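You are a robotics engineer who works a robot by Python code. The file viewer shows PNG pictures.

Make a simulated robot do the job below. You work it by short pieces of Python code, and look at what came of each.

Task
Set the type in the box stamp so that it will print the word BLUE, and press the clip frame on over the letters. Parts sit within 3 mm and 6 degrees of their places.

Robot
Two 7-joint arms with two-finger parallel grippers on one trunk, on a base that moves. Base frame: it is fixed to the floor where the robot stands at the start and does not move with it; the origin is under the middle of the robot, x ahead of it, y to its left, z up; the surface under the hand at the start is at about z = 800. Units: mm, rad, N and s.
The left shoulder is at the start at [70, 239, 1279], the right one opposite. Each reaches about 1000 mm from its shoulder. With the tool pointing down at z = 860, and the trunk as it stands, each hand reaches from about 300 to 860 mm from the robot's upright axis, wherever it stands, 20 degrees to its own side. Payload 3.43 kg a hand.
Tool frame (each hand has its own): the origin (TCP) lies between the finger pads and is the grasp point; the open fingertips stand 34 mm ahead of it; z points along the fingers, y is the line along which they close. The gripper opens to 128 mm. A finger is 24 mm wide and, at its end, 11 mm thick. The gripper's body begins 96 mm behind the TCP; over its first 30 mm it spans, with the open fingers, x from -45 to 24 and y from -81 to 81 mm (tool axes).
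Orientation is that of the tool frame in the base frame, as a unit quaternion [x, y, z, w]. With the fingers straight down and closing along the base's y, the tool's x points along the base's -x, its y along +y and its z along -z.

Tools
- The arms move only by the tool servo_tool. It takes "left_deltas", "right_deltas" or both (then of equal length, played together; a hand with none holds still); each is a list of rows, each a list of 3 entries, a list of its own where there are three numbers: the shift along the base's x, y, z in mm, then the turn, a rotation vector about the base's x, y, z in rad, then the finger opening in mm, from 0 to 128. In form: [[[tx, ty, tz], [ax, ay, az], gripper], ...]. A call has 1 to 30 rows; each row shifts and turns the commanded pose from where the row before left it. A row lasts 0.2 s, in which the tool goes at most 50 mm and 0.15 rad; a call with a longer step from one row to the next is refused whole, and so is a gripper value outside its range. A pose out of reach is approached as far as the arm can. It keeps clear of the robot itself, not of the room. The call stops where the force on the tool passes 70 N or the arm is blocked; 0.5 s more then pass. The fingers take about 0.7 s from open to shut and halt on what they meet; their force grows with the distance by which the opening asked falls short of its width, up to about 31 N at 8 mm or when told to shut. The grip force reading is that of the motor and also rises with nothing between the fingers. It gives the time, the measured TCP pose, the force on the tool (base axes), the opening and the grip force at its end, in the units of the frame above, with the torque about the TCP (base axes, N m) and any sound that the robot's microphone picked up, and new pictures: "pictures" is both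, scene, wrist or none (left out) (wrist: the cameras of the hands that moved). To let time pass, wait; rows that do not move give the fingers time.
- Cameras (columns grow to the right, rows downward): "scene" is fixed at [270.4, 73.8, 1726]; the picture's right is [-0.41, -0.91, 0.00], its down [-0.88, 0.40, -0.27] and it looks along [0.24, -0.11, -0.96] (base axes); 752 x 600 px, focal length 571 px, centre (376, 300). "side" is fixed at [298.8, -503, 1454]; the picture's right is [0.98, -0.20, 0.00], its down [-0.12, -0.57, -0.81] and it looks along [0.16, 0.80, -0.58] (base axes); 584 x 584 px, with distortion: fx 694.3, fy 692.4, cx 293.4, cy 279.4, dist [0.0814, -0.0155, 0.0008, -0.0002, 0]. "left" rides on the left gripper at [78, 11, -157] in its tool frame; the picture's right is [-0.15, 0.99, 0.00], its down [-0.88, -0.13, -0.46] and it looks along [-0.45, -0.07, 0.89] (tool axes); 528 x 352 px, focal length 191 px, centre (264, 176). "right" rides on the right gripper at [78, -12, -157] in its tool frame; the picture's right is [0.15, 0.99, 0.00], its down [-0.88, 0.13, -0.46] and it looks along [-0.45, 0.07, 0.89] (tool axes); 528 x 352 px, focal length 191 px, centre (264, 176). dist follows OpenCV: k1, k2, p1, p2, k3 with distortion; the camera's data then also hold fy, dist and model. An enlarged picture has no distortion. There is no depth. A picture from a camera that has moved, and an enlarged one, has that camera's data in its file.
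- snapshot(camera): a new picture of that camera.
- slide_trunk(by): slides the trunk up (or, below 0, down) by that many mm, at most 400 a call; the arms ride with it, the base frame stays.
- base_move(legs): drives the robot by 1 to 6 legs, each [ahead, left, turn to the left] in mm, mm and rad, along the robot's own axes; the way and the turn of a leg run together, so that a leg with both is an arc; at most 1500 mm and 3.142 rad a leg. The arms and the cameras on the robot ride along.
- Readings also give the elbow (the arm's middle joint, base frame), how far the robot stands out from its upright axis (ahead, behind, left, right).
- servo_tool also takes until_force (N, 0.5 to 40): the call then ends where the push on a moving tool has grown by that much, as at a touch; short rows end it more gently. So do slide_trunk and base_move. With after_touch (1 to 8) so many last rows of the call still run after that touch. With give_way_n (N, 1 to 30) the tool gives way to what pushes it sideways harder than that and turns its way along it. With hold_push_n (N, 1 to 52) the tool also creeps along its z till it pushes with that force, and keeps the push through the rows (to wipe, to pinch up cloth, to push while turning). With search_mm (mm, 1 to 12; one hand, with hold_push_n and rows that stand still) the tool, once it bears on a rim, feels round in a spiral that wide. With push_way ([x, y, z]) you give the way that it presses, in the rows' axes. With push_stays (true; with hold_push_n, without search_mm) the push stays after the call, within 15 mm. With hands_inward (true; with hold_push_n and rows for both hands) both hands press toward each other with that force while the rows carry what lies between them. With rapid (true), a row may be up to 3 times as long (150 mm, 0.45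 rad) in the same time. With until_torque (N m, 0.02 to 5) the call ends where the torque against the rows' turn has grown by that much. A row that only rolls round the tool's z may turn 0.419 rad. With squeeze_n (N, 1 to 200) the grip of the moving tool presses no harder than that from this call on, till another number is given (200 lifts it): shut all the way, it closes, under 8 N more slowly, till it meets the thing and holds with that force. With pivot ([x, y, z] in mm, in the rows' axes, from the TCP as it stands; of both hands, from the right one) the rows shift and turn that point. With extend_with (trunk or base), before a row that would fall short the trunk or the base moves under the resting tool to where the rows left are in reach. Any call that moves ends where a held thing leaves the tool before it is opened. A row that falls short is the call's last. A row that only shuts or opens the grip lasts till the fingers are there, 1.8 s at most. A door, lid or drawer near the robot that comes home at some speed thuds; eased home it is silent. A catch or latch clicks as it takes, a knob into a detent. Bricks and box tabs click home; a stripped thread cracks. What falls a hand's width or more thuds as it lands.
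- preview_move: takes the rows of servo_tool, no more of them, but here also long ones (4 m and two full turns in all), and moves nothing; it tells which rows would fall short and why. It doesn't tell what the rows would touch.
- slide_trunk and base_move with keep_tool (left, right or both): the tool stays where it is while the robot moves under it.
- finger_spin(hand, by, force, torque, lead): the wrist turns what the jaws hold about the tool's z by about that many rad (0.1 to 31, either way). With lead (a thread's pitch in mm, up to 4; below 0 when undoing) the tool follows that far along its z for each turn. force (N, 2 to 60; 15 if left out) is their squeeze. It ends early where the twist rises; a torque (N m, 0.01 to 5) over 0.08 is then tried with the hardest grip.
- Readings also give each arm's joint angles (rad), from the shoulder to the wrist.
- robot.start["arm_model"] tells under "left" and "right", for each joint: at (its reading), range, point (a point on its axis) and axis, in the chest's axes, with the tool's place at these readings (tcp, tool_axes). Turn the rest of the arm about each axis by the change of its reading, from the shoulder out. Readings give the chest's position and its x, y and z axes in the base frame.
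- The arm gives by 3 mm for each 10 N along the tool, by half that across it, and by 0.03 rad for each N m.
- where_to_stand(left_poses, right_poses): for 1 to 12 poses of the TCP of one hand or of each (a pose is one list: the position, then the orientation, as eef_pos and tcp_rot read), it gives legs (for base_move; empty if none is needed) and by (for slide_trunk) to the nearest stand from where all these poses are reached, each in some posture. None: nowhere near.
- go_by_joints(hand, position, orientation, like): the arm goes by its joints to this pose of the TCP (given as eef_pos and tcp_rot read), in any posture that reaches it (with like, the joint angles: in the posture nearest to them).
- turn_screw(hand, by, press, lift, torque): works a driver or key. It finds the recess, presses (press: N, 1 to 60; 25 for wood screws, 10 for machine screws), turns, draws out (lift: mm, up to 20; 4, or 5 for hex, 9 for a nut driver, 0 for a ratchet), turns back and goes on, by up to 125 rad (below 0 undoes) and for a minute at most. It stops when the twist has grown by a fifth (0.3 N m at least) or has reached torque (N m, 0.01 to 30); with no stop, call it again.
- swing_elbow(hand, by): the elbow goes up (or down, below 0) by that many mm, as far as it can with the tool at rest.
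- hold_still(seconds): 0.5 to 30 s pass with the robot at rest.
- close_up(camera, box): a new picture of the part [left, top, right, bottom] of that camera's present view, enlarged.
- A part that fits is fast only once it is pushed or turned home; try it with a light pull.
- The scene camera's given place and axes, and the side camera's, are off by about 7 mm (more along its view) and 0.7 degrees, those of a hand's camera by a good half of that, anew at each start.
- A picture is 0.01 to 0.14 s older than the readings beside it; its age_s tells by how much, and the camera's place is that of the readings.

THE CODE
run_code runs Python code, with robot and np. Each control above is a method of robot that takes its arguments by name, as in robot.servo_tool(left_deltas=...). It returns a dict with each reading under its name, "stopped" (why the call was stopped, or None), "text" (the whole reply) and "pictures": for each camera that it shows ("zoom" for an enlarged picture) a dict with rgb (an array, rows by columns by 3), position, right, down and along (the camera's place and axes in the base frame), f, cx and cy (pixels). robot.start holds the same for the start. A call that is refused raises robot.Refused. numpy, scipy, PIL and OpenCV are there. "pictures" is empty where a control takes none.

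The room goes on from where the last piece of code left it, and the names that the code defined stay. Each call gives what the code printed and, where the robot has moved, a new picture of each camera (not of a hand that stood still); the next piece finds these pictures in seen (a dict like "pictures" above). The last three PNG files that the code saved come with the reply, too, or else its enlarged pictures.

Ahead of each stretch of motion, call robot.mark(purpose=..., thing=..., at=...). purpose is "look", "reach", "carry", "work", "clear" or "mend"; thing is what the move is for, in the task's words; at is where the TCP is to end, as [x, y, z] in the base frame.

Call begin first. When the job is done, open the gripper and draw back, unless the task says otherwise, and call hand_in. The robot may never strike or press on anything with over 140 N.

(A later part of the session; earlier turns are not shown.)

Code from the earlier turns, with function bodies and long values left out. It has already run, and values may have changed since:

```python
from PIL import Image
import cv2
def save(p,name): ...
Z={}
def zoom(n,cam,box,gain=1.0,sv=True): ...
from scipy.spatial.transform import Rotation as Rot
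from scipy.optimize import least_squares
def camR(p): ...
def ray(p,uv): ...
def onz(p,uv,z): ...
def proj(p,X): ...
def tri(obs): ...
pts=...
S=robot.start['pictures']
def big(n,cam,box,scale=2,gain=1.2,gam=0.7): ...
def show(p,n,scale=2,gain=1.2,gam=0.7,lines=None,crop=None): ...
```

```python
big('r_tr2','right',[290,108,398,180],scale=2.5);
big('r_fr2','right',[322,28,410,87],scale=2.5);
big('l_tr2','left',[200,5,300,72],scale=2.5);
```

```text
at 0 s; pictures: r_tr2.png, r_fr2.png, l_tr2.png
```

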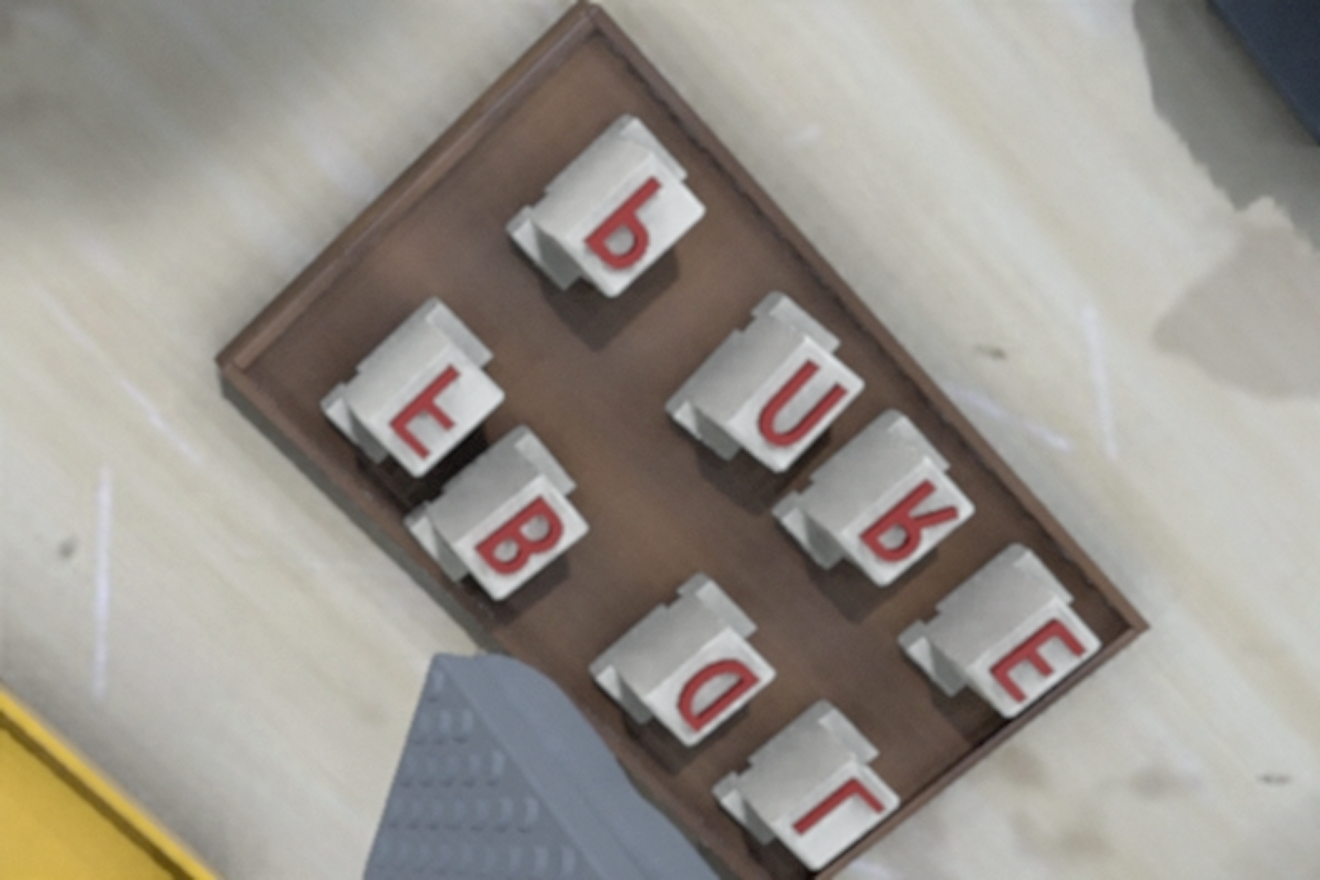

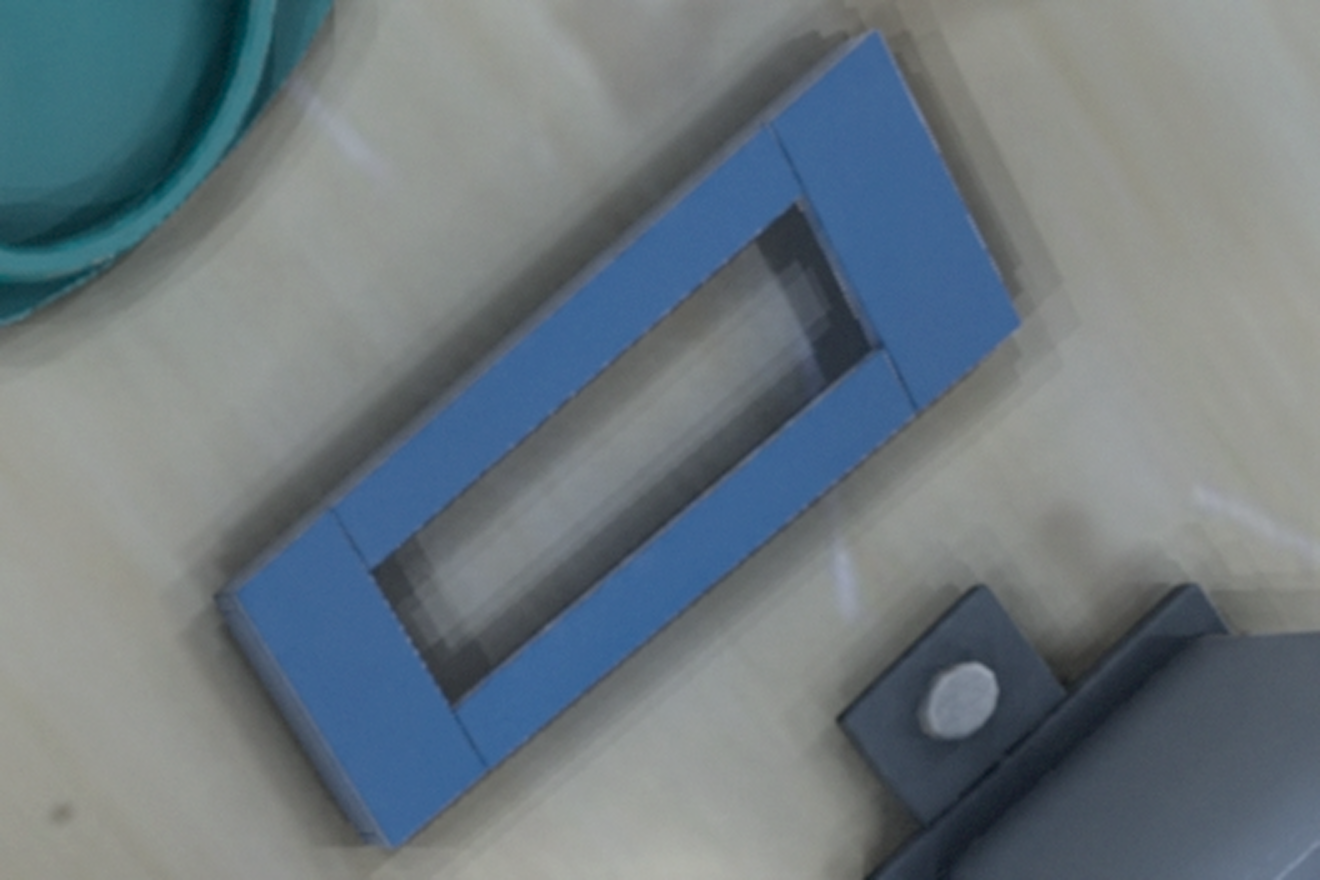

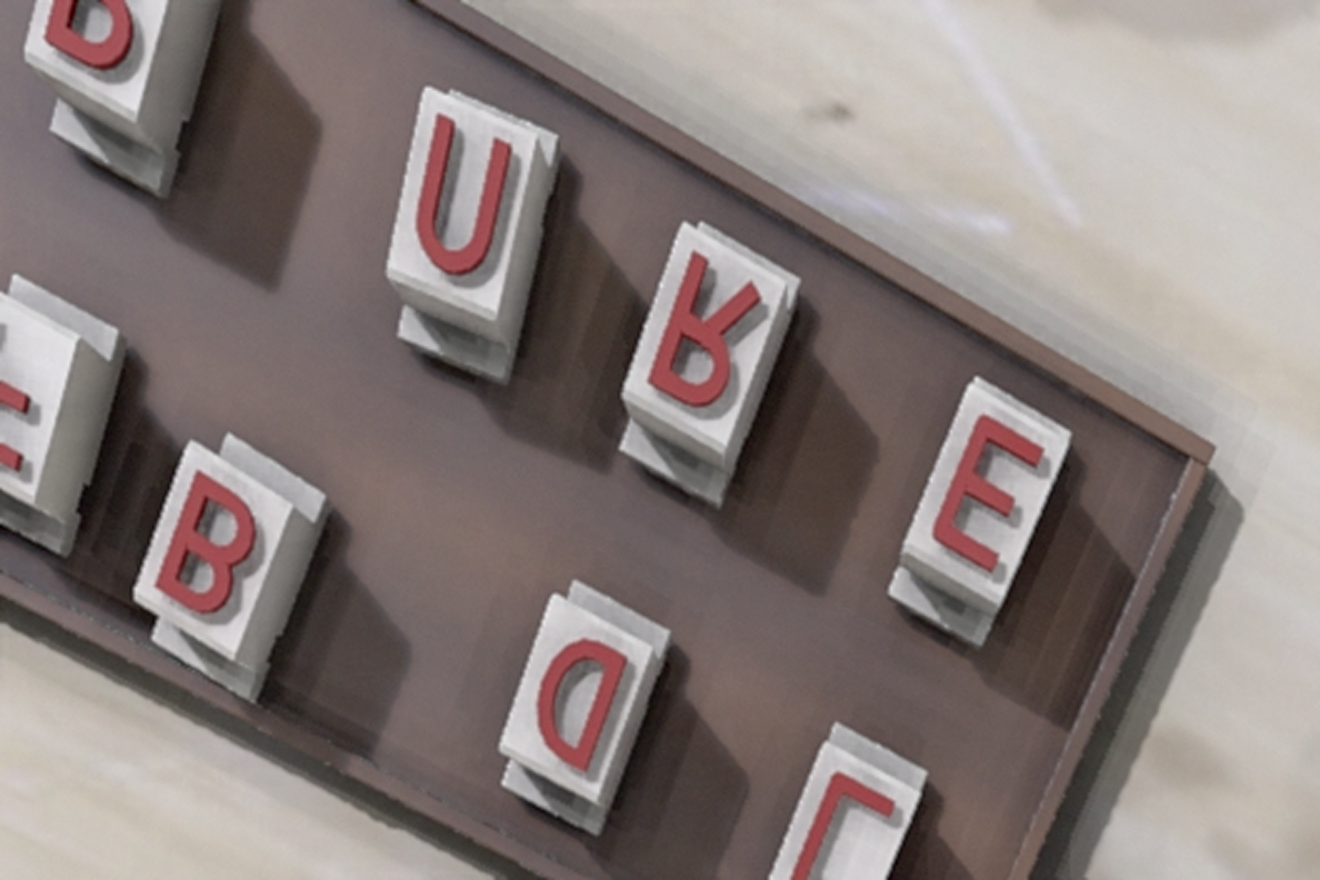

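```python
CAM={}
def camof(n):
    if n in CAM: return CAM[n]
    return {'s':'scene','d':'side','r':'right','l':'left'}[n[0]]
P={};PR={}
def par(n,v,s): P[n]=float(v);PR[n]=(float(v),float(s))
for c,sp,sr in [('scene',5,0.008),('side',5,0.008),('left',2.5,0.005),('right',2.5,0.005)]:
    for i in range(3): par(f'{c}_p{i}',0,sp*(1.5 if i==2 else 1)); par(f'{c}_r{i}',0,sr)
def ccam(n,Q=None):
    Q=Q or P;p=Z[n];c=camof(n);R=camR(p)
    return np.array(p['position'],float)+R@np.array([Q[f'{c}_p{i}'] for i in range(3)]), R@Rot.from_rotvec([Q[f'{c}_r{i}'] for i in range(3)]).as_matrix()
def cproj(n,X,Q=None,cc=None):
    o,R=cc or ccam(n,Q);p=Z[n];q=(np.atleast_2d(X)-o)@R
    return np.c_[p['cx']+p['f']*q[:,0]/q[:,2],p['cy']+p['f']*q[:,1]/q[:,2]]
def cpic(n):
    o,R=ccam(n);p=dict(Z[n]);p.update(position=o,right=R[:,0],down=R[:,1],along=R[:,2]);return p
def loc(Q,o,u,v,z):
    a=Q[o+'_a'];c,s=np.cos(a),np.sin(a)
    return np.array([Q[o+'_x']+v*c+u*s,Q[o+'_y']+v*s-u*c,z])
d2r=np.pi/180
for n,v,s in [('st_x',451,50),('st_y',132,50),('st_a',-33*d2r,1),('st_z',885,50),('st_L',46,10),('st_W',19,10),('st_l',32,10),('st_w',15,10),
 ('ho_x',451,50),('ho_y',132,50),('ho_a',-33*d2r,1),('ho_z',875,50),('ho_L',54,10),('ho_W',27,10),
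 ('fr_x',390,50),('fr_y',9,50),('fr_a',-129*d2r,1),('fr_z',810,3),('fr_L',48,10),('fr_W',22,10),('fr_l',32,10),('fr_w',11,10),
 ('tr_x',580,50),('tr_y',45,50),('tr_a',-33*d2r,1),('tr_z',810,50),('tr_L',95,10),('tr_W',47,10)]: par(n,v,s)
OBS=[]
sg={'A':(-1,1),'B':(1,1),'C':(1,-1),'D':(-1,-1)}
def rect(o,k):
    su,sv=sg[k.upper()];L,W=('L','W') if k.isupper() else ('l','w')
    return lambda Q: loc(Q,o,su*Q[o+'_'+L],sv*Q[o+'_'+W],Q[o+'_z'])
def addr(n,sc,o,**kw):
    for k,uv in kw.items(): OBS.append((n,rect(o,k),np.array(uv)/sc,1.0,o+k))
addr('s_st2',2,'st',A=(396,410),B=(1116,519),C=(1065,816),D=(335,707),a=(494,457),b=(1003,531),c=(962,775),d=(442,697))
addr('s_st2',2,'ho',A=(366,351),B=(1197,475),C=(1124,910),D=(276,782))
addr('d_st2',2,'st',A=(898,246),B=(599,792),C=(248,703),D=(572,167),a=(826,312),b=(617,703),c=(327,626),d=(555,246))
addr('d_st2',2,'ho',A=(998,301),B=(655,950),C=(136,810),D=(520,184))
addr('r_st2',2.5,'st',A=(762,872),B=(421,379),C=(709,127),D=(1046,656),a=(743,785),b=(498,435),c=(735,233),d=(973,604))
addr('r_st2',2.5,'ho',B=(267,386),C=(679,19),D=(1066,633))
# frame: v to the right, u toward the robot
addr('s_frame',1,'fr',D=(337,68),A=(531,119),B=(417,552),C=(219,502),d=(362,149),a=(467,176),b=(389,469),c=(285,442))
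addr('d_frame',1,'fr',D=(540,281),A=(450,436),B=(51,259),C=(153,118),d=(453,282),a=(405,364),b=(138,250),c=(190,174))
addr('r_fr2',2.5,'fr',D=(394,849),A=(237,596),B=(876,29),C=(1021,322),d=(455,710),a=(371,571),b=(802,200),c=(884,347))
addr('s_tr2',2,'tr',A=(190,184),B=(1494,369),C=(1391,990),D=(58,795))
addr('d_l1',2,'tr',A=(1088,264),D=(237,49)); addr('d_l2',2,'tr',B=(988,1120))
addr('r_tr2',2.5,'tr',B=(217,359),D=(1150,628)); addr('l_tr2',2.5,'tr',D=(1215,446)); addr('l_tray',1,'tr',A=(388,347),B=(43,168),D=(468,157))
EDG=[]  # (img, fn->(X0,X1), pts, sigma, label)
def resid(Q,keys,obs,edg):
    cc={};out=[]
    for n,fn,uv,s,l in obs:
        if n not in cc: cc[n]=ccam(n,Q)
        out.append((cproj(n,fn(Q),cc=cc[n])[0]-uv)/s)
    for n,fn,pp,s,l in edg:
        if n not in cc: cc[n]=ccam(n,Q)
        a,b=cproj(n,np.array(fn(Q)),cc=cc[n]);t=(b-a)/np.linalg.norm(b-a)
        out.append((pp-a)@np.array([-t[1],t[0]])/s)
    out.append(np.array([(Q[k]-PR[k][0])/PR[k][1] for k in keys]))
    return np.concatenate(out)
def solve(keys=None,obs=None,edg=None,quiet=False):
    keys=keys or list(P);obs=OBS if obs is None else obs;edg=EDG if edg is None else edg
    sc=np.array([min(PR[k][1],1) if not k.endswith('_a') else .01 for k in keys]);x0=np.array([P[k] for k in keys])
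    def f(x):
        Q=dict(P);Q.update(zip(keys,x0+x*sc));return resid(Q,keys,obs,edg)
    r=least_squares(f,np.zeros(len(keys)),loss='soft_l1',f_scale=2.0,diff_step=None,max_nfev=30)
    P.update(zip(keys,x0+r.x*sc));sd=np.sqrt(np.diag(np.linalg.inv(r.jac.T@r.jac)))*sc
    global SD; SD=dict(zip(keys,sd))
    if not quiet: print('rms',np.sqrt(np.mean(r.fun**2)),len(r.fun))
    return r
def rep(*pre):
    for p_ in pre:
        print('  '.join((f"{k}={P[k]/d2r:.2f}d({SD.get(k,0)/d2r:.2f})" if (k.endswith('_a') or k[-2]=='r' and k[-1].isdigit()) else f"{k}={P[k]:.2f}({SD.get(k,0):.2f})") for k in P if k.startswith(p_+'_')))
solve();rep('scene','side','left','right','st','ho','fr','tr')
for n,fn,uv,s,l in OBS:
    e=cproj(n,fn(P))[0]-uv
    if np.linalg.norm(e)>1.8: print(n,l,e)
big('l_f1','left',[140,140,228,199],scale=2);big('l_f2','left',[305,130,393,189],scale=2);big('d_f1','side',[435,280,532,377],scale=1.5);
```

```text
rms 1.052446331404327 196
scene_p0=-4.25(3.70)  scene_r0=-0.16d(0.15)  scene_p1=2.19(2.80)  scene_r1=0.33d(0.23)  scene_p2=0.77(4.11)  scene_r2=0.28d(0.19)
side_p0=3.60(2.88)  side_r0=0.28d(0.11)  side_p1=-1.00(2.33)  side_r1=0.50d(0.18)  side_p2=-3.44(3.72)  side_r2=0.14d(0.15)
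left_p0=0.20(2.15)  left_r0=-0.17d(0.27)  left_p1=0.92(2.13)  left_r1=0.16d(0.24)  left_p2=4.43(2.54)  left_r2=-0.08d(0.21)
right_p0=-0.39(1.97)  right_r0=-0.14d(0.16)  right_p1=-2.62(2.03)  right_r1=0.08d(0.16)  right_p2=-1.94(2.38)  right_r2=-0.25d(0.19)
st_x=451.74(2.34)  st_y=132.77(2.33)  st_a=-33.22d(0.20)  st_z=888.46(2.45)  st_L=45.56(0.27)  st_W=18.69(0.13)  st_l=32.33(0.20)  st_w=15.38(0.11)
ho_x=451.77(2.34)  ho_y=132.62(2.34)  ho_a=-33.26d(0.20)  ho_z=877.66(2.48)  ho_L=53.40(0.31)  ho_W=27.62(0.17)
fr_x=392.46(2.38)  fr_y=10.85(2.12)  fr_a=-129.53d(0.20)  fr_z=811.80(2.70)  fr_L=48.41(0.28)  fr_W=21.74(0.15)  fr_l=32.65(0.20)  fr_w=11.54(0.11)
tr_x=584.95(2.31)  tr_y=44.68(2.25)  tr_a=-33.26d(0.19)  tr_z=813.08(2.75)  tr_L=94.14(0.54)  tr_W=46.55(0.31)
s_frame frB [0.63 2.4 ]
d_frame frA [-0.46 -5.08]
d_frame frB [-0.31 -2.94]
d_frame frd [0.96 4.84]
d_frame frc [0.73 1.82]
s_tr2 trC [1.31 2.84]
s_tr2 trD [-0.34  2.53]
d_l1 trA [-2.07 -0.63]
d_l1 trD [6.01 0.45]
r_tr2 trB [2.55 3.86]
l_tray trA [-1.79 -1.01]
at 0 s; pictures: l_f1.png, l_f2.png, d_f1.png
```

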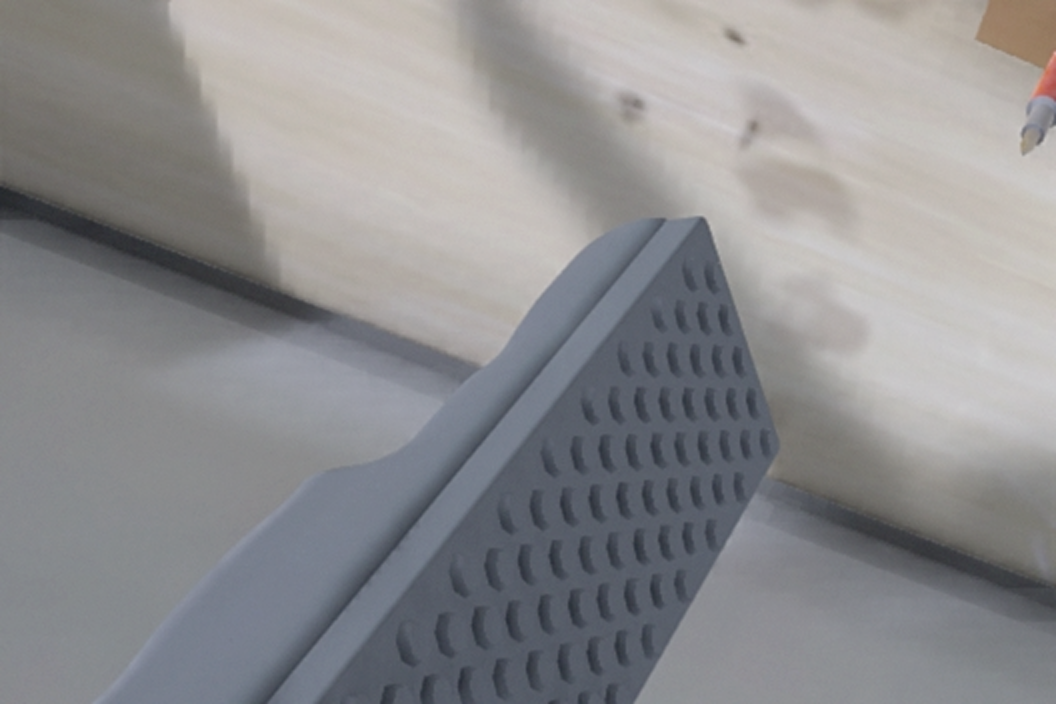

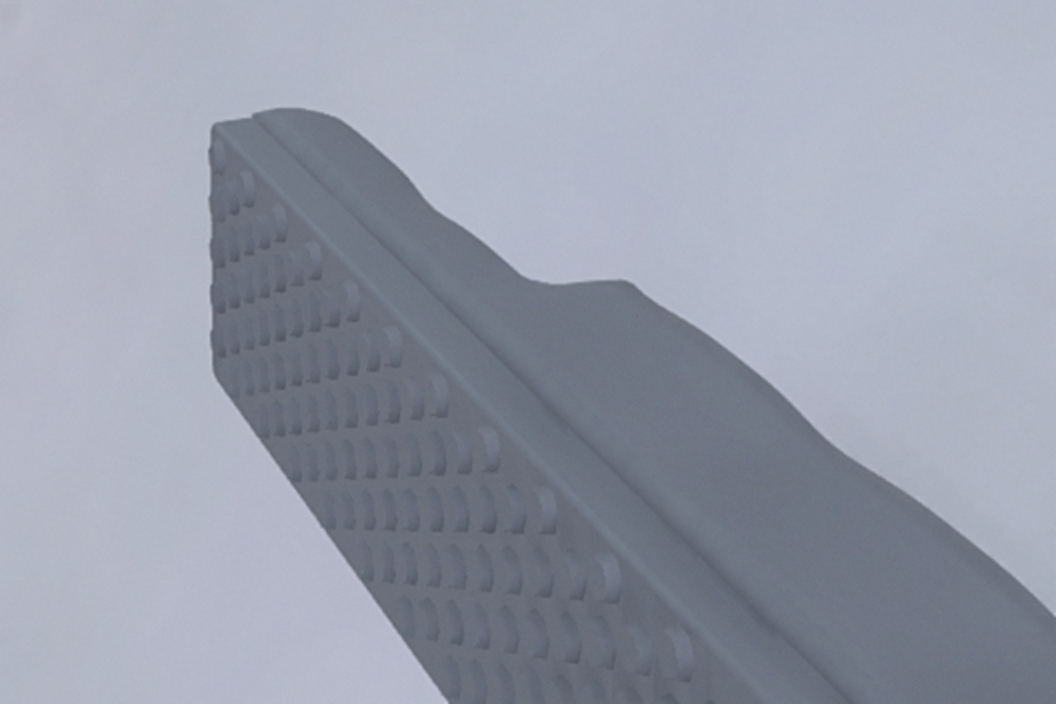

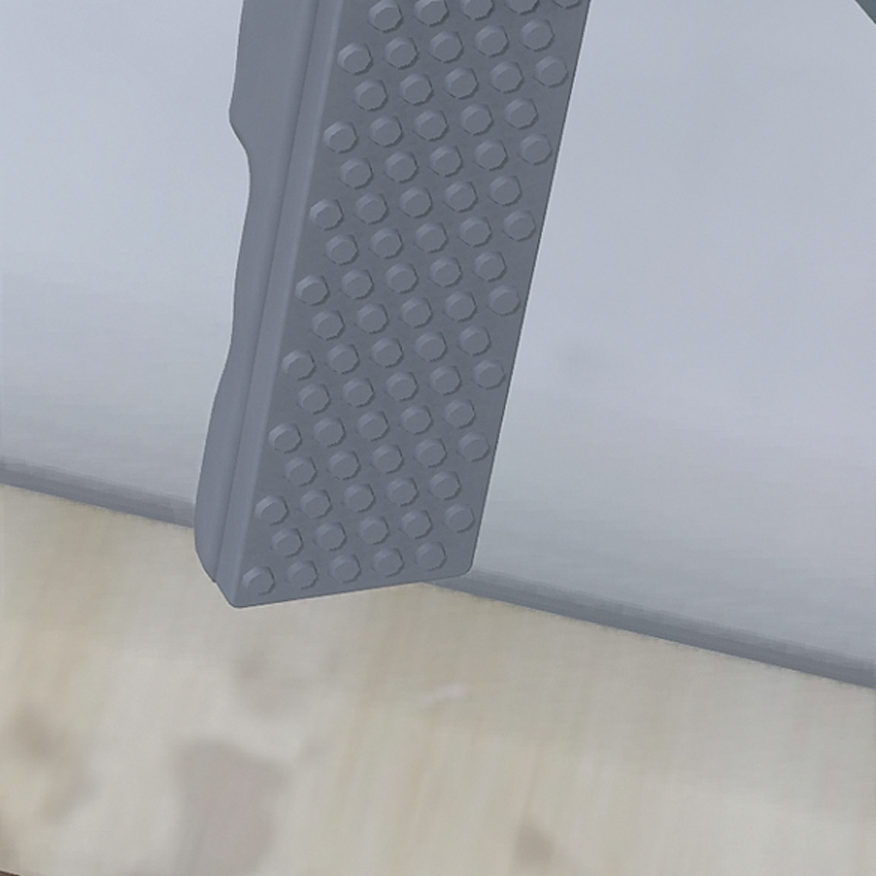

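```python
big('r_f1','right',[150,130,238,189],scale=2);big('r_f2','right',[305,150,393,209],scale=2);big('s_f1','scene',[360,110,486,210],scale=1.5);
r0=robot.start
for k in ['right_eef_pos','right_tcp_rot','left_tcp_rot']: print(repr(r0[k]))
print(S['right']['right'],S['right']['down'],S['right']['along'],S['right']['position'])
def T2(obs): return tri([(cpic(n),np.array(uv)/sc) for n,sc,uv in obs])
G={'B':[('s_tr2',2,(1055,434)),('d_l2',2,(861,427)),('r_tr2',2.5,(541,497)),('l_tr2',2.5,(199,472))],
'L':[('s_tr2',2,(376,258)),('d_l1',2,(921,275)),('r_tr2',2.5,(793,826))],
'U':[('s_tr2',2,(870,771)),('d_l2',2,(384,164)),('r_tr2',2.5,(806,361)),('l_tr2',2.5,(437,114))],
'E':[('s_tr2',2,(232,574)),('d_l1',2,(489,98)),('r_tr2',2.5,(1014,704)),('l_tr2',2.5,(992,573))]}
for k,v in G.items(): print(k,*T2(v))
for nm,a,b in [('U top nr',(108,680),(891,796)),('U foot top nr',(55,793),(904,856)),('U junction nr',(98,798),(905,829)),('U bot',(63,832),(900,868))]:
    print(nm,*T2([('d_l1',2,a),('s_tr2',2,b)]))
```

```text
[538.5, -174.2, 1116.9]
[0.0, 1.0, 0.0, -0.001]
[0.0, 1.0, 0.0, -0.001]
[-0.15  0.99 -0.  ] [0.88 0.13 0.46] [ 0.45  0.07 -0.89] [ 460.4 -186.3 1274.5]
B [581.87   2.61 835.64] [0.7, 0.5, 0.4, 0.8]
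L [644.35  78.19 835.8 ] [0.2, 0.4, 0.2]
U [547.89  44.77 835.34] [0.7, 0.6, 0.7, 0.5]
E [610.31 113.16 835.28] [0.7, 0.5, 0.3, 0.8]
U top nr [543.82  43.99 832.58] [0.0, 0.0]
U foot top nr [540.16  45.15 815.86] [0.1, 0.1]
U junction nr [543.9   43.46 815.99] [0.2, 0.2]
U bot [541.43  46.04 808.68] [0.4, 0.4]
at 0 s; pictures: r_f1.png, r_f2.png, s_f1.png
```

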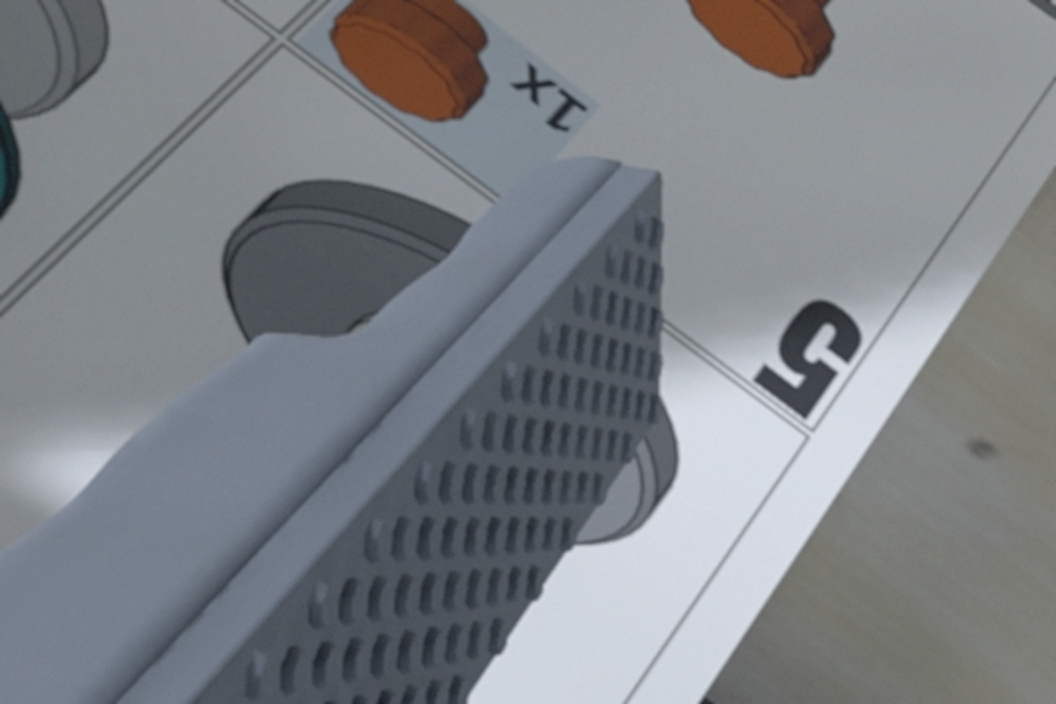

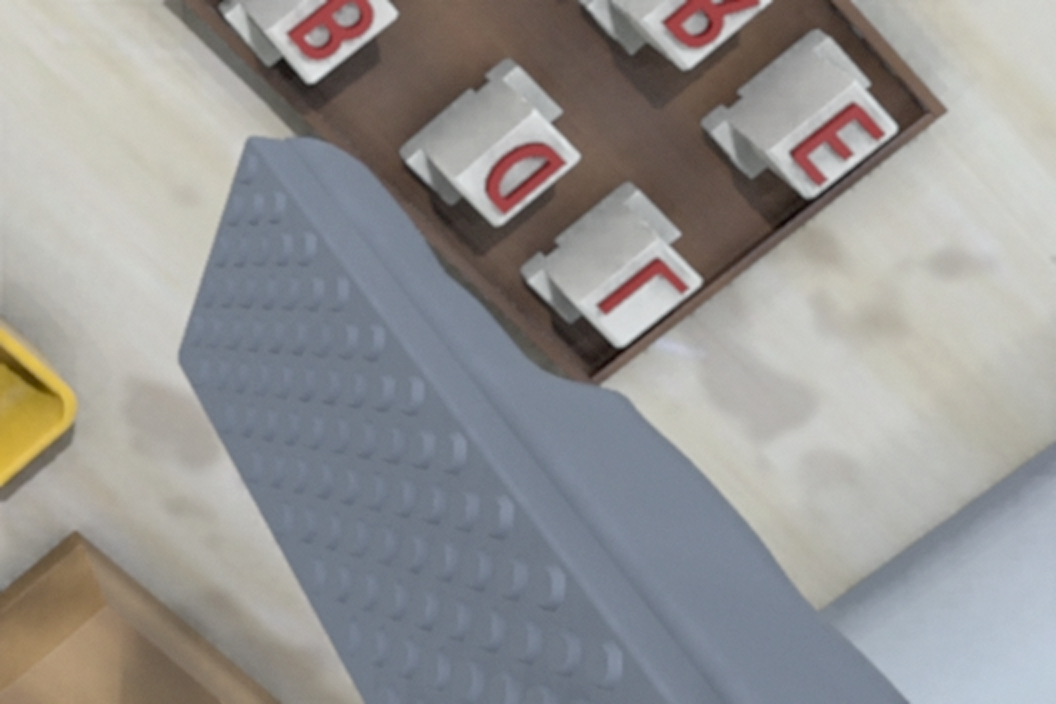

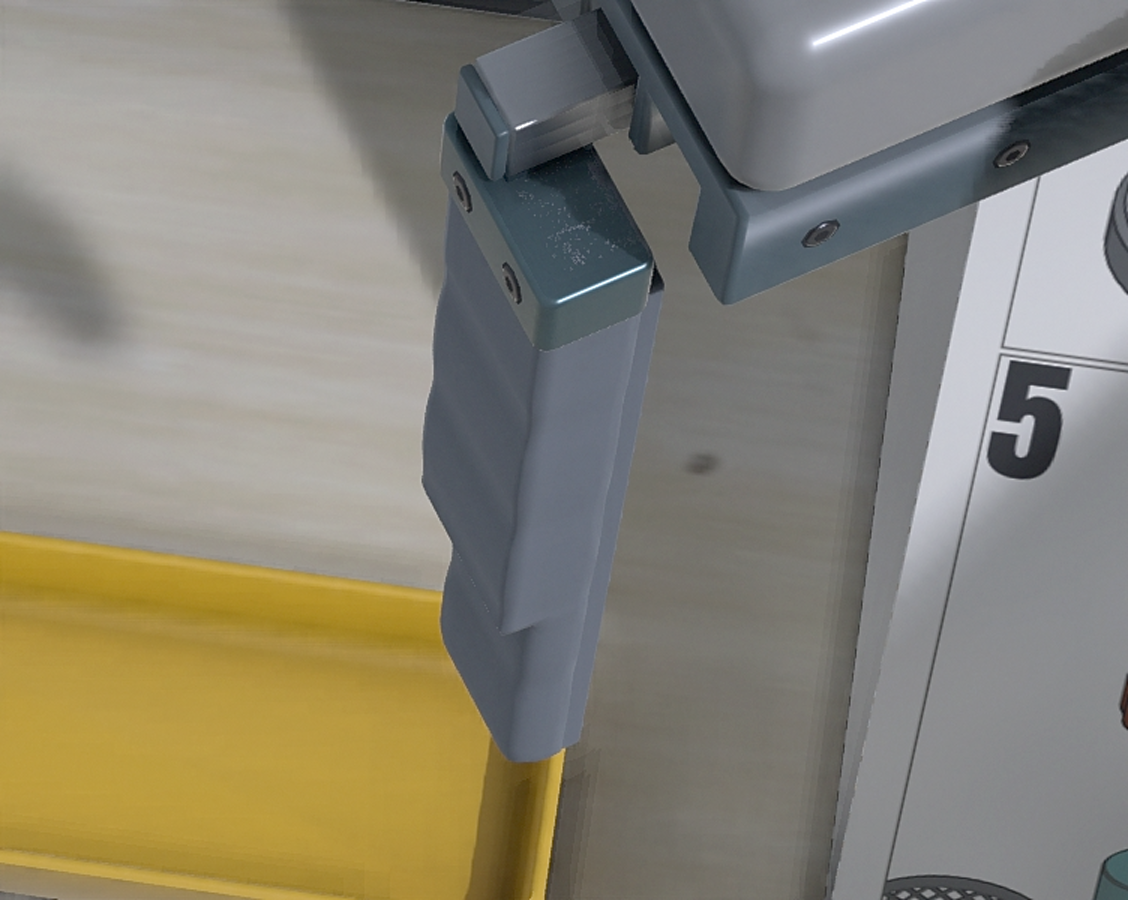

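```python
from scipy.ndimage import map_coordinates, gaussian_filter
Rt0=Rot.from_quat([0,1,0,-0.001]).as_matrix()
MR={'right':Rt0.T@camR(S['right']),'left':Rt0.T@camR(S['left'])}
MP={'right':np.array([78.3,-12.0,-157.3]),'left':np.array([77.9,11.4,-157.2])}
VIEW={}   # picture -> rest number
REST={0:{'right':S['right'],'left':S['left'],'w':128.0}}
def newrest(k,sp=0.4,sr=0.001):
    for i in range(3): par(f'v{k}_p{i}',0,sp);par(f'v{k}_r{i}',0,sr)
newrest(0)
def tool(Q,k,h='right'):
    p=REST[k][h];R=camR(p)@MR[h].T;o=np.array(p['position'],float)-R@MP[h]
    if h=='right':
        o=o+np.array([Q[f'v{k}_p{i}'] for i in range(3)]);R=Rot.from_rotvec([Q[f'v{k}_r{i}'] for i in range(3)]).as_matrix()@R
    return o,R
def ccam(n,Q=None):
    Q=Q or P;p=Z[n];c=camof(n)
    if c=='right':
        t,Rt=tool(Q,VIEW.get(n,0));o=t+Rt@MP[c];R=Rt@MR[c]
    else: R=camR(p);o=np.array(p['position'],float)
    return o+R@np.array([Q[f'{c}_p{i}'] for i in range(3)]), R@Rot.from_rotvec([Q[f'{c}_r{i}'] for i in range(3)]).as_matrix()
par('fi_dy',0.3,0.6);par('fi_z',33.8,0.5);par('fi_x',11.8,0.3)
def fing(k,h,sx,sy,z=None):
    def f(Q):
        o,R=tool(Q,k,h);return o+R@np.array([sx*Q['fi_x'],sy*(REST[k]['w']/2+Q['fi_dy']),Q['fi_z'] if z is None else z])
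    return f
for n,sc,h,sx,sy,uv in [('l_f1',2,'left',1,-1,(705,215)),('l_f1',2,'left',-1,-1,(780,448)),('l_f2',2,'left',1,1,(213,124)),('l_f2',2,'left',-1,1,(214,372)),
  ('r_f1',2,'right',1,-1,(661,170)),('r_f1',2,'right',-1,-1,(658,413)),('r_f2',2,'right',1,1,(248,136)),('r_f2',2,'right',-1,1,(178,359)),
  ('d_f1',1.5,'right',1,1,(233,608)),('d_f1',1.5,'right',-1,1,(472,574)),('s_f1',1.5,'right',1,1,(581,741))]:
    OBS.append((n,fing(0,h,sx,sy),np.array(uv)/sc,1.0,f'fing{sx}{sy}'))
for n,sc,h,sx,sy,uv in [('r_f1',2,'right',1,-1,(187,704)),('r_f1',2,'right',-1,-1,(466,702)),('r_f2',2,'right',1,1,(664,704)),('r_f2',2,'right',-1,1,(362,704)),('d_f1',1.5,'right',-1,1,(591,1))]:
    EDG.append((n,(lambda Q,a=fing(0,h,sx,sy),b=fing(0,h,sx,sy,-20):(a(Q),b(Q))),np.array([uv])/sc,1.5,'fedge'))
OBS[:]=[o for o in OBS if (o[0],o[4]) not in [('d_frame','frA'),('d_frame','frd'),('d_l1','trD'),('r_tr2','trB')]]
solve();rep('scene','side','left','right','v0','fi','st','ho','fr','tr')
for n,fn,uv,s,l in OBS:
    e=cproj(n,fn(P))[0]-uv
    if np.linalg.norm(e)>1.8 or l.startswith('fing'): print(n,l,e)
for k,v in G.items(): print(k,*T2(v))
for nm,a,b in [('U top nr',(108,680),(891,796)),('U foot top nr',(55,793),(904,856)),('U junction nr',(98,798),(905,829)),('U bot',(63,832),(900,868))]:
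    print(nm,*T2([('d_l1',2,a),('s_tr2',2,b)]))
print('table stain',T2([('s_tr2',2,(299,161)),('d_l1',2,(1138,430))]),T2([('s_tr2',2,(527,996)),('l_tr2',2.5,(838,112)),('r_tr2',2.5,(993,351))]))
```

```text
rms 0.7106393541669545 224
scene_p0=-1.13(2.35)  scene_r0=-0.25d(0.11)  scene_p1=2.49(1.73)  scene_r1=0.09d(0.16)  scene_p2=-3.66(2.54)  scene_r2=0.31d(0.10)
side_p0=4.91(1.23)  side_r0=0.30d(0.08)  side_p1=-2.07(1.12)  side_r1=0.30d(0.10)  side_p2=-6.65(2.06)  side_r2=0.25d(0.09)
left_p0=3.03(0.77)  left_r0=-0.56d(0.17)  left_p1=-1.67(0.62)  left_r1=-0.00d(0.20)  left_p2=2.18(1.15)  left_r2=0.02d(0.08)
right_p0=-1.39(0.35)  right_r0=-0.05d(0.09)  right_p1=-2.92(0.41)  right_r1=0.21d(0.09)  right_p2=-3.02(1.13)  right_r2=-0.13d(0.06)
v0_p0=-0.18(0.40)  v0_r0=0.04d(0.06)  v0_p1=0.23(0.41)  v0_r1=-0.02d(0.06)  v0_p2=0.02(0.39)  v0_r2=0.02d(0.06)
fi_dy=0.90(0.33)  fi_z=33.81(0.48)  fi_x=11.70(0.07)
st_x=450.34(0.82)  st_y=134.71(0.91)  st_a=-33.18d(0.12)  st_z=888.52(1.10)  st_L=45.81(0.17)  st_W=18.79(0.10)  st_l=32.50(0.14)  st_w=15.47(0.09)
ho_x=450.34(0.84)  ho_y=134.62(0.91)  ho_a=-33.22d(0.13)  ho_z=877.65(1.14)  ho_L=53.69(0.19)  ho_W=27.77(0.12)
fr_x=390.71(0.94)  fr_y=12.44(0.62)  fr_a=-129.54d(0.13)  fr_z=811.28(1.27)  fr_L=48.64(0.18)  fr_W=21.80(0.11)  fr_l=32.87(0.13)  fr_w=11.56(0.10)
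tr_x=584.74(0.75)  tr_y=46.61(0.71)  tr_a=-33.27d(0.11)  tr_z=811.78(1.31)  tr_L=94.66(0.29)  tr_W=46.46(0.20)
r_st2 stA [ 2.   -0.11]
s_frame frB [0.42 2.57]
d_frame frB [-0.06 -3.05]
d_frame frc [0.64 1.83]
r_fr2 frc [-1.63  0.84]
r_tr2 trD [-2.61  1.85]
l_tray trA [-1.26 -1.6 ]
l_f1 fing1-1 [-0.38  0.23]
l_f1 fing-1-1 [ 0.3  -1.16]
l_f2 fing11 [-0.03 -0.44]
l_f2 fing-11 [0.44 1.13]
r_f1 fing1-1 [-0.21 -0.24]
r_f1 fing-1-1 [-0.14 -0.27]
r_f2 fing11 [-0.15  0.25]
r_f2 fing-11 [-1.24  0.16]
d_f1 fing11 [-0.07 -0.11]
d_f1 fing-11 [-0.21 -0.22]
s_f1 fing11 [0.19 0.24]
B [581.26   4.35 834.43] [0.5, 0.6, 0.3, 0.7]
L [643.97  80.18 834.9 ] [0.1, 0.3, 0.3]
U [547.18  46.82 834.08] [0.4, 0.9, 0.7, 0.5]
E [609.94 115.51 834.19] [0.5, 0.8, 0.3, 0.9]
U top nr [542.9   45.77 831.94] [0.1, 0.1]
U foot top nr [539.22  47.   815.08] [0.2, 0.2]
U junction nr [542.97  45.31 815.2 ] [0.1, 0.1]
U bot [540.49  47.93 807.83] [0.3, 0.3]
table stain (array([676.6 ,  84.96, 801.05]), [0.2, 0.2]) (array([547.3 , 102.34, 798.83]), [0.6, 0.7, 0.5])
at 0 s; pictures: none, as the robot has not moved
```

```python
from scipy.spatial import ConvexHull
for n,v,s in [('le_z',806.8,3),('le_hf',8,2),('le_H',26,2),('le_w',8,.5),('le_b',11,.5),('le_c',15,.5),('le_ch',.8,.3)]: par(n,v,s)
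def letter_local(Q):
    w,b,c,H,hf,ch=Q['le_w'],Q['le_b'],Q['le_c'],Q['le_H'],Q['le_hf'],Q['le_ch']
    q=np.array([[-1,1],[1,1],[1,-1],[-1,-1]],float)
    ring=lambda a,b_,z:np.c_[q*[a,b_],np.full(4,z)]
    return [np.vstack([ring(w,b,hf),ring(w,b,H-ch),ring(w-ch,b-ch,H)]),np.vstack([ring(w-ch,c-ch,0),ring(w,c,ch),ring(w,c,hf)])]
def Ruv(a): c,s=np.cos(a),np.sin(a); return np.array([[s,c,0],[-c,s,0],[0,0,1]])
def tray_letter(k):
    return lambda Q:[V@Ruv(Q[k+'_a']).T+[Q[k+'_x'],Q[k+'_y'],Q['le_z']] for V in letter_local(Q)]
# first guesses from the tops in the scene picture
tops={'L':((290,235),(405,250),(375,393),(262,380)),'D':((600,279),(714,293),(683,438),(570,425)),'B':((996,295),(1110,316),(1072,460),(960,441)),'F':((1217,367),(1331,381),(1308,527),(1194,514)),
'E':((219,558),(337,575),(307,722),(190,707)),'R':((535,600),(650,615),(620,765),(505,752)),'U':((787,640),(902,644),(891,794),(775,792)),'P':((1161,691),(1277,706),(1251,858),(1136,843))}
for k,c in tops.items():
    X=np.array([onz(cpic('s_tr2'),np.array(u)/2,832.3) for u in c]);m=X.mean(0);v=X[0]+X[1]-X[2]-X[3]
    par(k+'_x',m[0],5);par(k+'_y',m[1],5);par(k+'_a',np.arctan2(v[1],v[0]),.2)
def lum(n,mode='l'):
    im=np.asarray(Z[n]['rgb']).astype(float)
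    if mode=='l': g=im.mean(2)
    elif mode=='b': g=im[...,2]-im[...,0]
    elif mode=='y': g=im[...,0]+im[...,1]-2*im[...,2]
    return gaussian_filter(g,0.7)
def find_edge(g,pts,nrm,k,pol=0,thr=2.0):
    t=np.arange(-k-1,k+1.01,0.25);out=[]
    for p in pts:
        xy=p+t[:,None]*nrm
        if xy.min()<2 or xy[:,0].max()>g.shape[1]-2 or xy[:,1].max()>g.shape[0]-2: continue
        tg=np.array([-nrm[1],nrm[0]]);v=np.mean([map_coordinates(g,[xy[:,1]-.5+s*tg[1],xy[:,0]-.5+s*tg[0]],order=1) for s in(-1,0,1)],0)
        d=v[4:]-v[:-4];d=np.abs(d) if pol==0 else d*pol;tt=t[2:-2];i=np.argmax(d)
        if i<2 or i>len(d)-3 or d[i]<thr: continue
        a=max(0,i-4);b=min(len(d),i+5);w=np.clip(d[a:b]-0.6*d[i],0,None)
        out.append(p+nrm*(w@tt[a:b])/w.sum())
    return np.array(out).reshape(-1,2)
def inside(poly,pts,m): 
    c=poly.astype(np.float32);return np.array([cv2.pointPolygonTest(c,(float(x),float(y)),True)>-m for x,y in pts],bool)
def hull2(n,V): uv=cproj(n,V);h=ConvexHull(uv).vertices;return uv,h
def sil(n,fn,others,label,k=4,pol=-1,sig=0.5,step=5,thr=3,mode='l'):
    g=lum(n,mode);Vs=fn(P);out=[];H=[hull2(n,V) for V in Vs];O=[hull2(n,V) for V in others]
    for j,(uv,h) in enumerate(H):
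        cen=uv[h].mean(0)
        for a,b in zip(h,np.roll(h,-1)):
            L=np.linalg.norm(uv[b]-uv[a])
            if L<12: continue
            t=(uv[b]-uv[a])/L;nr=np.array([-t[1],t[0]]);nr*=np.sign(nr@(uv[a]-cen))
            pts=uv[a]+np.arange(4,L-3.9,step)[:,None]*t;ok=np.ones(len(pts),bool)
            for jj,(u2,h2) in enumerate(H):
                if jj!=j: ok&=~inside(u2[h2],pts+nr*2.5,1.5)
            for u2,h2 in O: ok&=~inside(u2[h2],pts,k+1)
            e=find_edge(g,pts[ok],nr,k,pol,thr)
            if len(e)>=2: out.append((n,(lambda Q,j=j,a=a,b=b:cached(fn,Q)[j][[a,b]]),e,sig*np.sqrt(max(1,len(e)/2)),label))
    return out
_c={}
def cached(fn,Q):
    if _c.get('Q') is not Q or Q is P: _c.clear();_c['Q']=Q
    if fn not in _c: _c[fn]=fn(Q)
    return _c[fn]
TL={k:tray_letter(k) for k in tops}
def overlay(n,edg,scale=2,name=None,extra=(),crop=None,gain=1.2):
    im=np.clip((np.asarray(Z[n]['rgb']).astype(float)/255)**0.7*gain,0,1)
    im=cv2.resize((im*255).astype(np.uint8),None,fx=scale,fy=scale,interpolation=cv2.INTER_CUBIC)
    f=lambda x:tuple(int(round(c*scale*16-8)) for c in x)
    for m,fn,pp,s,l in edg:
        if m!=n: continue
        a,b=cproj(n,np.array(fn(dict(P))));cv2.line(im,f(a),f(b),(0,255,0),1,cv2.LINE_AA,4)
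        for p in pp: cv2.circle(im,f(p),20,(255,0,255),-1,cv2.LINE_AA,4)
    for A in extra:
        a,b=cproj(n,np.array(A));cv2.line(im,f(a),f(b),(0,255,255),1,cv2.LINE_AA,4)
    if crop is not None: im=im[int(crop[1]*scale):int(crop[3]*scale),int(crop[0]*scale):int(crop[2]*scale)]
    Image.fromarray(im).save((name or n)+'.png')
import time
for k_ in (6,3):
    t0=time.time();EDG[:]=[e for e in EDG if not e[4].startswith('tl')]
    for n in ['s_tr2','d_l1','d_l2','r_tr2','l_tr2']:
        for k in 'BLUE':
            EDG+=sil(n,TL[k],[V for o in TL if o!=k for V in TL[o](P)],'tl'+k,k=k_)
    solve();print(time.time()-t0)
rep('scene','side','left','right','fi','st','fr','tr','le','B','L','U','E')
for n in ['s_tr2','d_l1','r_tr2']: overlay(n,EDG)
```

```text
rms 0.9145330845613443 1256
13.52487301826477
rms 0.6436547073898687 1284
14.01494836807251
scene_p0=-2.56(1.72)  scene_r0=-0.24d(0.07)  scene_p1=2.81(1.27)  scene_r1=0.18d(0.11)  scene_p2=-6.05(1.96)  scene_r2=0.37d(0.08)
side_p0=3.76(0.90)  side_r0=0.31d(0.04)  side_p1=-2.14(0.80)  side_r1=0.37d(0.07)  side_p2=-8.23(1.63)  side_r2=0.29d(0.06)
left_p0=2.00(0.52)  left_r0=-0.34d(0.11)  left_p1=-0.95(0.45)  left_r1=0.26d(0.13)  left_p2=2.78(0.92)  left_r2=-0.01d(0.06)
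right_p0=-1.30(0.30)  right_r0=0.08d(0.07)  right_p1=-2.55(0.35)  right_r1=0.19d(0.08)  right_p2=-2.43(0.88)  right_r2=-0.08d(0.06)
fi_dy=0.71(0.25)  fi_z=33.84(0.48)  fi_x=11.67(0.07)
st_x=450.46(0.67)  st_y=135.17(0.63)  st_a=-33.26d(0.11)  st_z=887.96(0.82)  st_L=45.92(0.14)  st_W=18.83(0.09)  st_l=32.57(0.12)  st_w=15.50(0.09)
fr_x=390.43(0.74)  fr_y=12.56(0.44)  fr_a=-129.63d(0.11)  fr_z=810.88(0.93)  fr_L=48.75(0.14)  fr_W=21.84(0.10)  fr_l=32.94(0.11)  fr_w=11.59(0.09)
tr_x=584.61(0.51)  tr_y=46.66(0.49)  tr_a=-33.27d(0.10)  tr_z=811.45(0.97)  tr_L=94.85(0.24)  tr_W=46.87(0.19)
le_z=807.72(0.96)  le_hf=6.30(0.30)  le_H=25.13(0.57)  le_w=8.08(0.04)  le_b=10.95(0.03)  le_c=14.92(0.04)  le_ch=0.98(0.29)
B_x=590.62(0.46)  B_y=3.53(0.42)  B_a=-37.48d(0.18)
L_x=640.46(0.49)  L_y=89.04(0.54)  L_a=-33.41d(0.22)
U_x=556.48(0.51)  U_y=47.89(0.45)  U_a=-27.20d(0.16)
E_x=599.98(0.52)  E_y=115.98(0.57)  E_a=-33.74d(0.22)
at 0 s; pictures: s_tr2.png, d_l1.png, r_tr2.png
```

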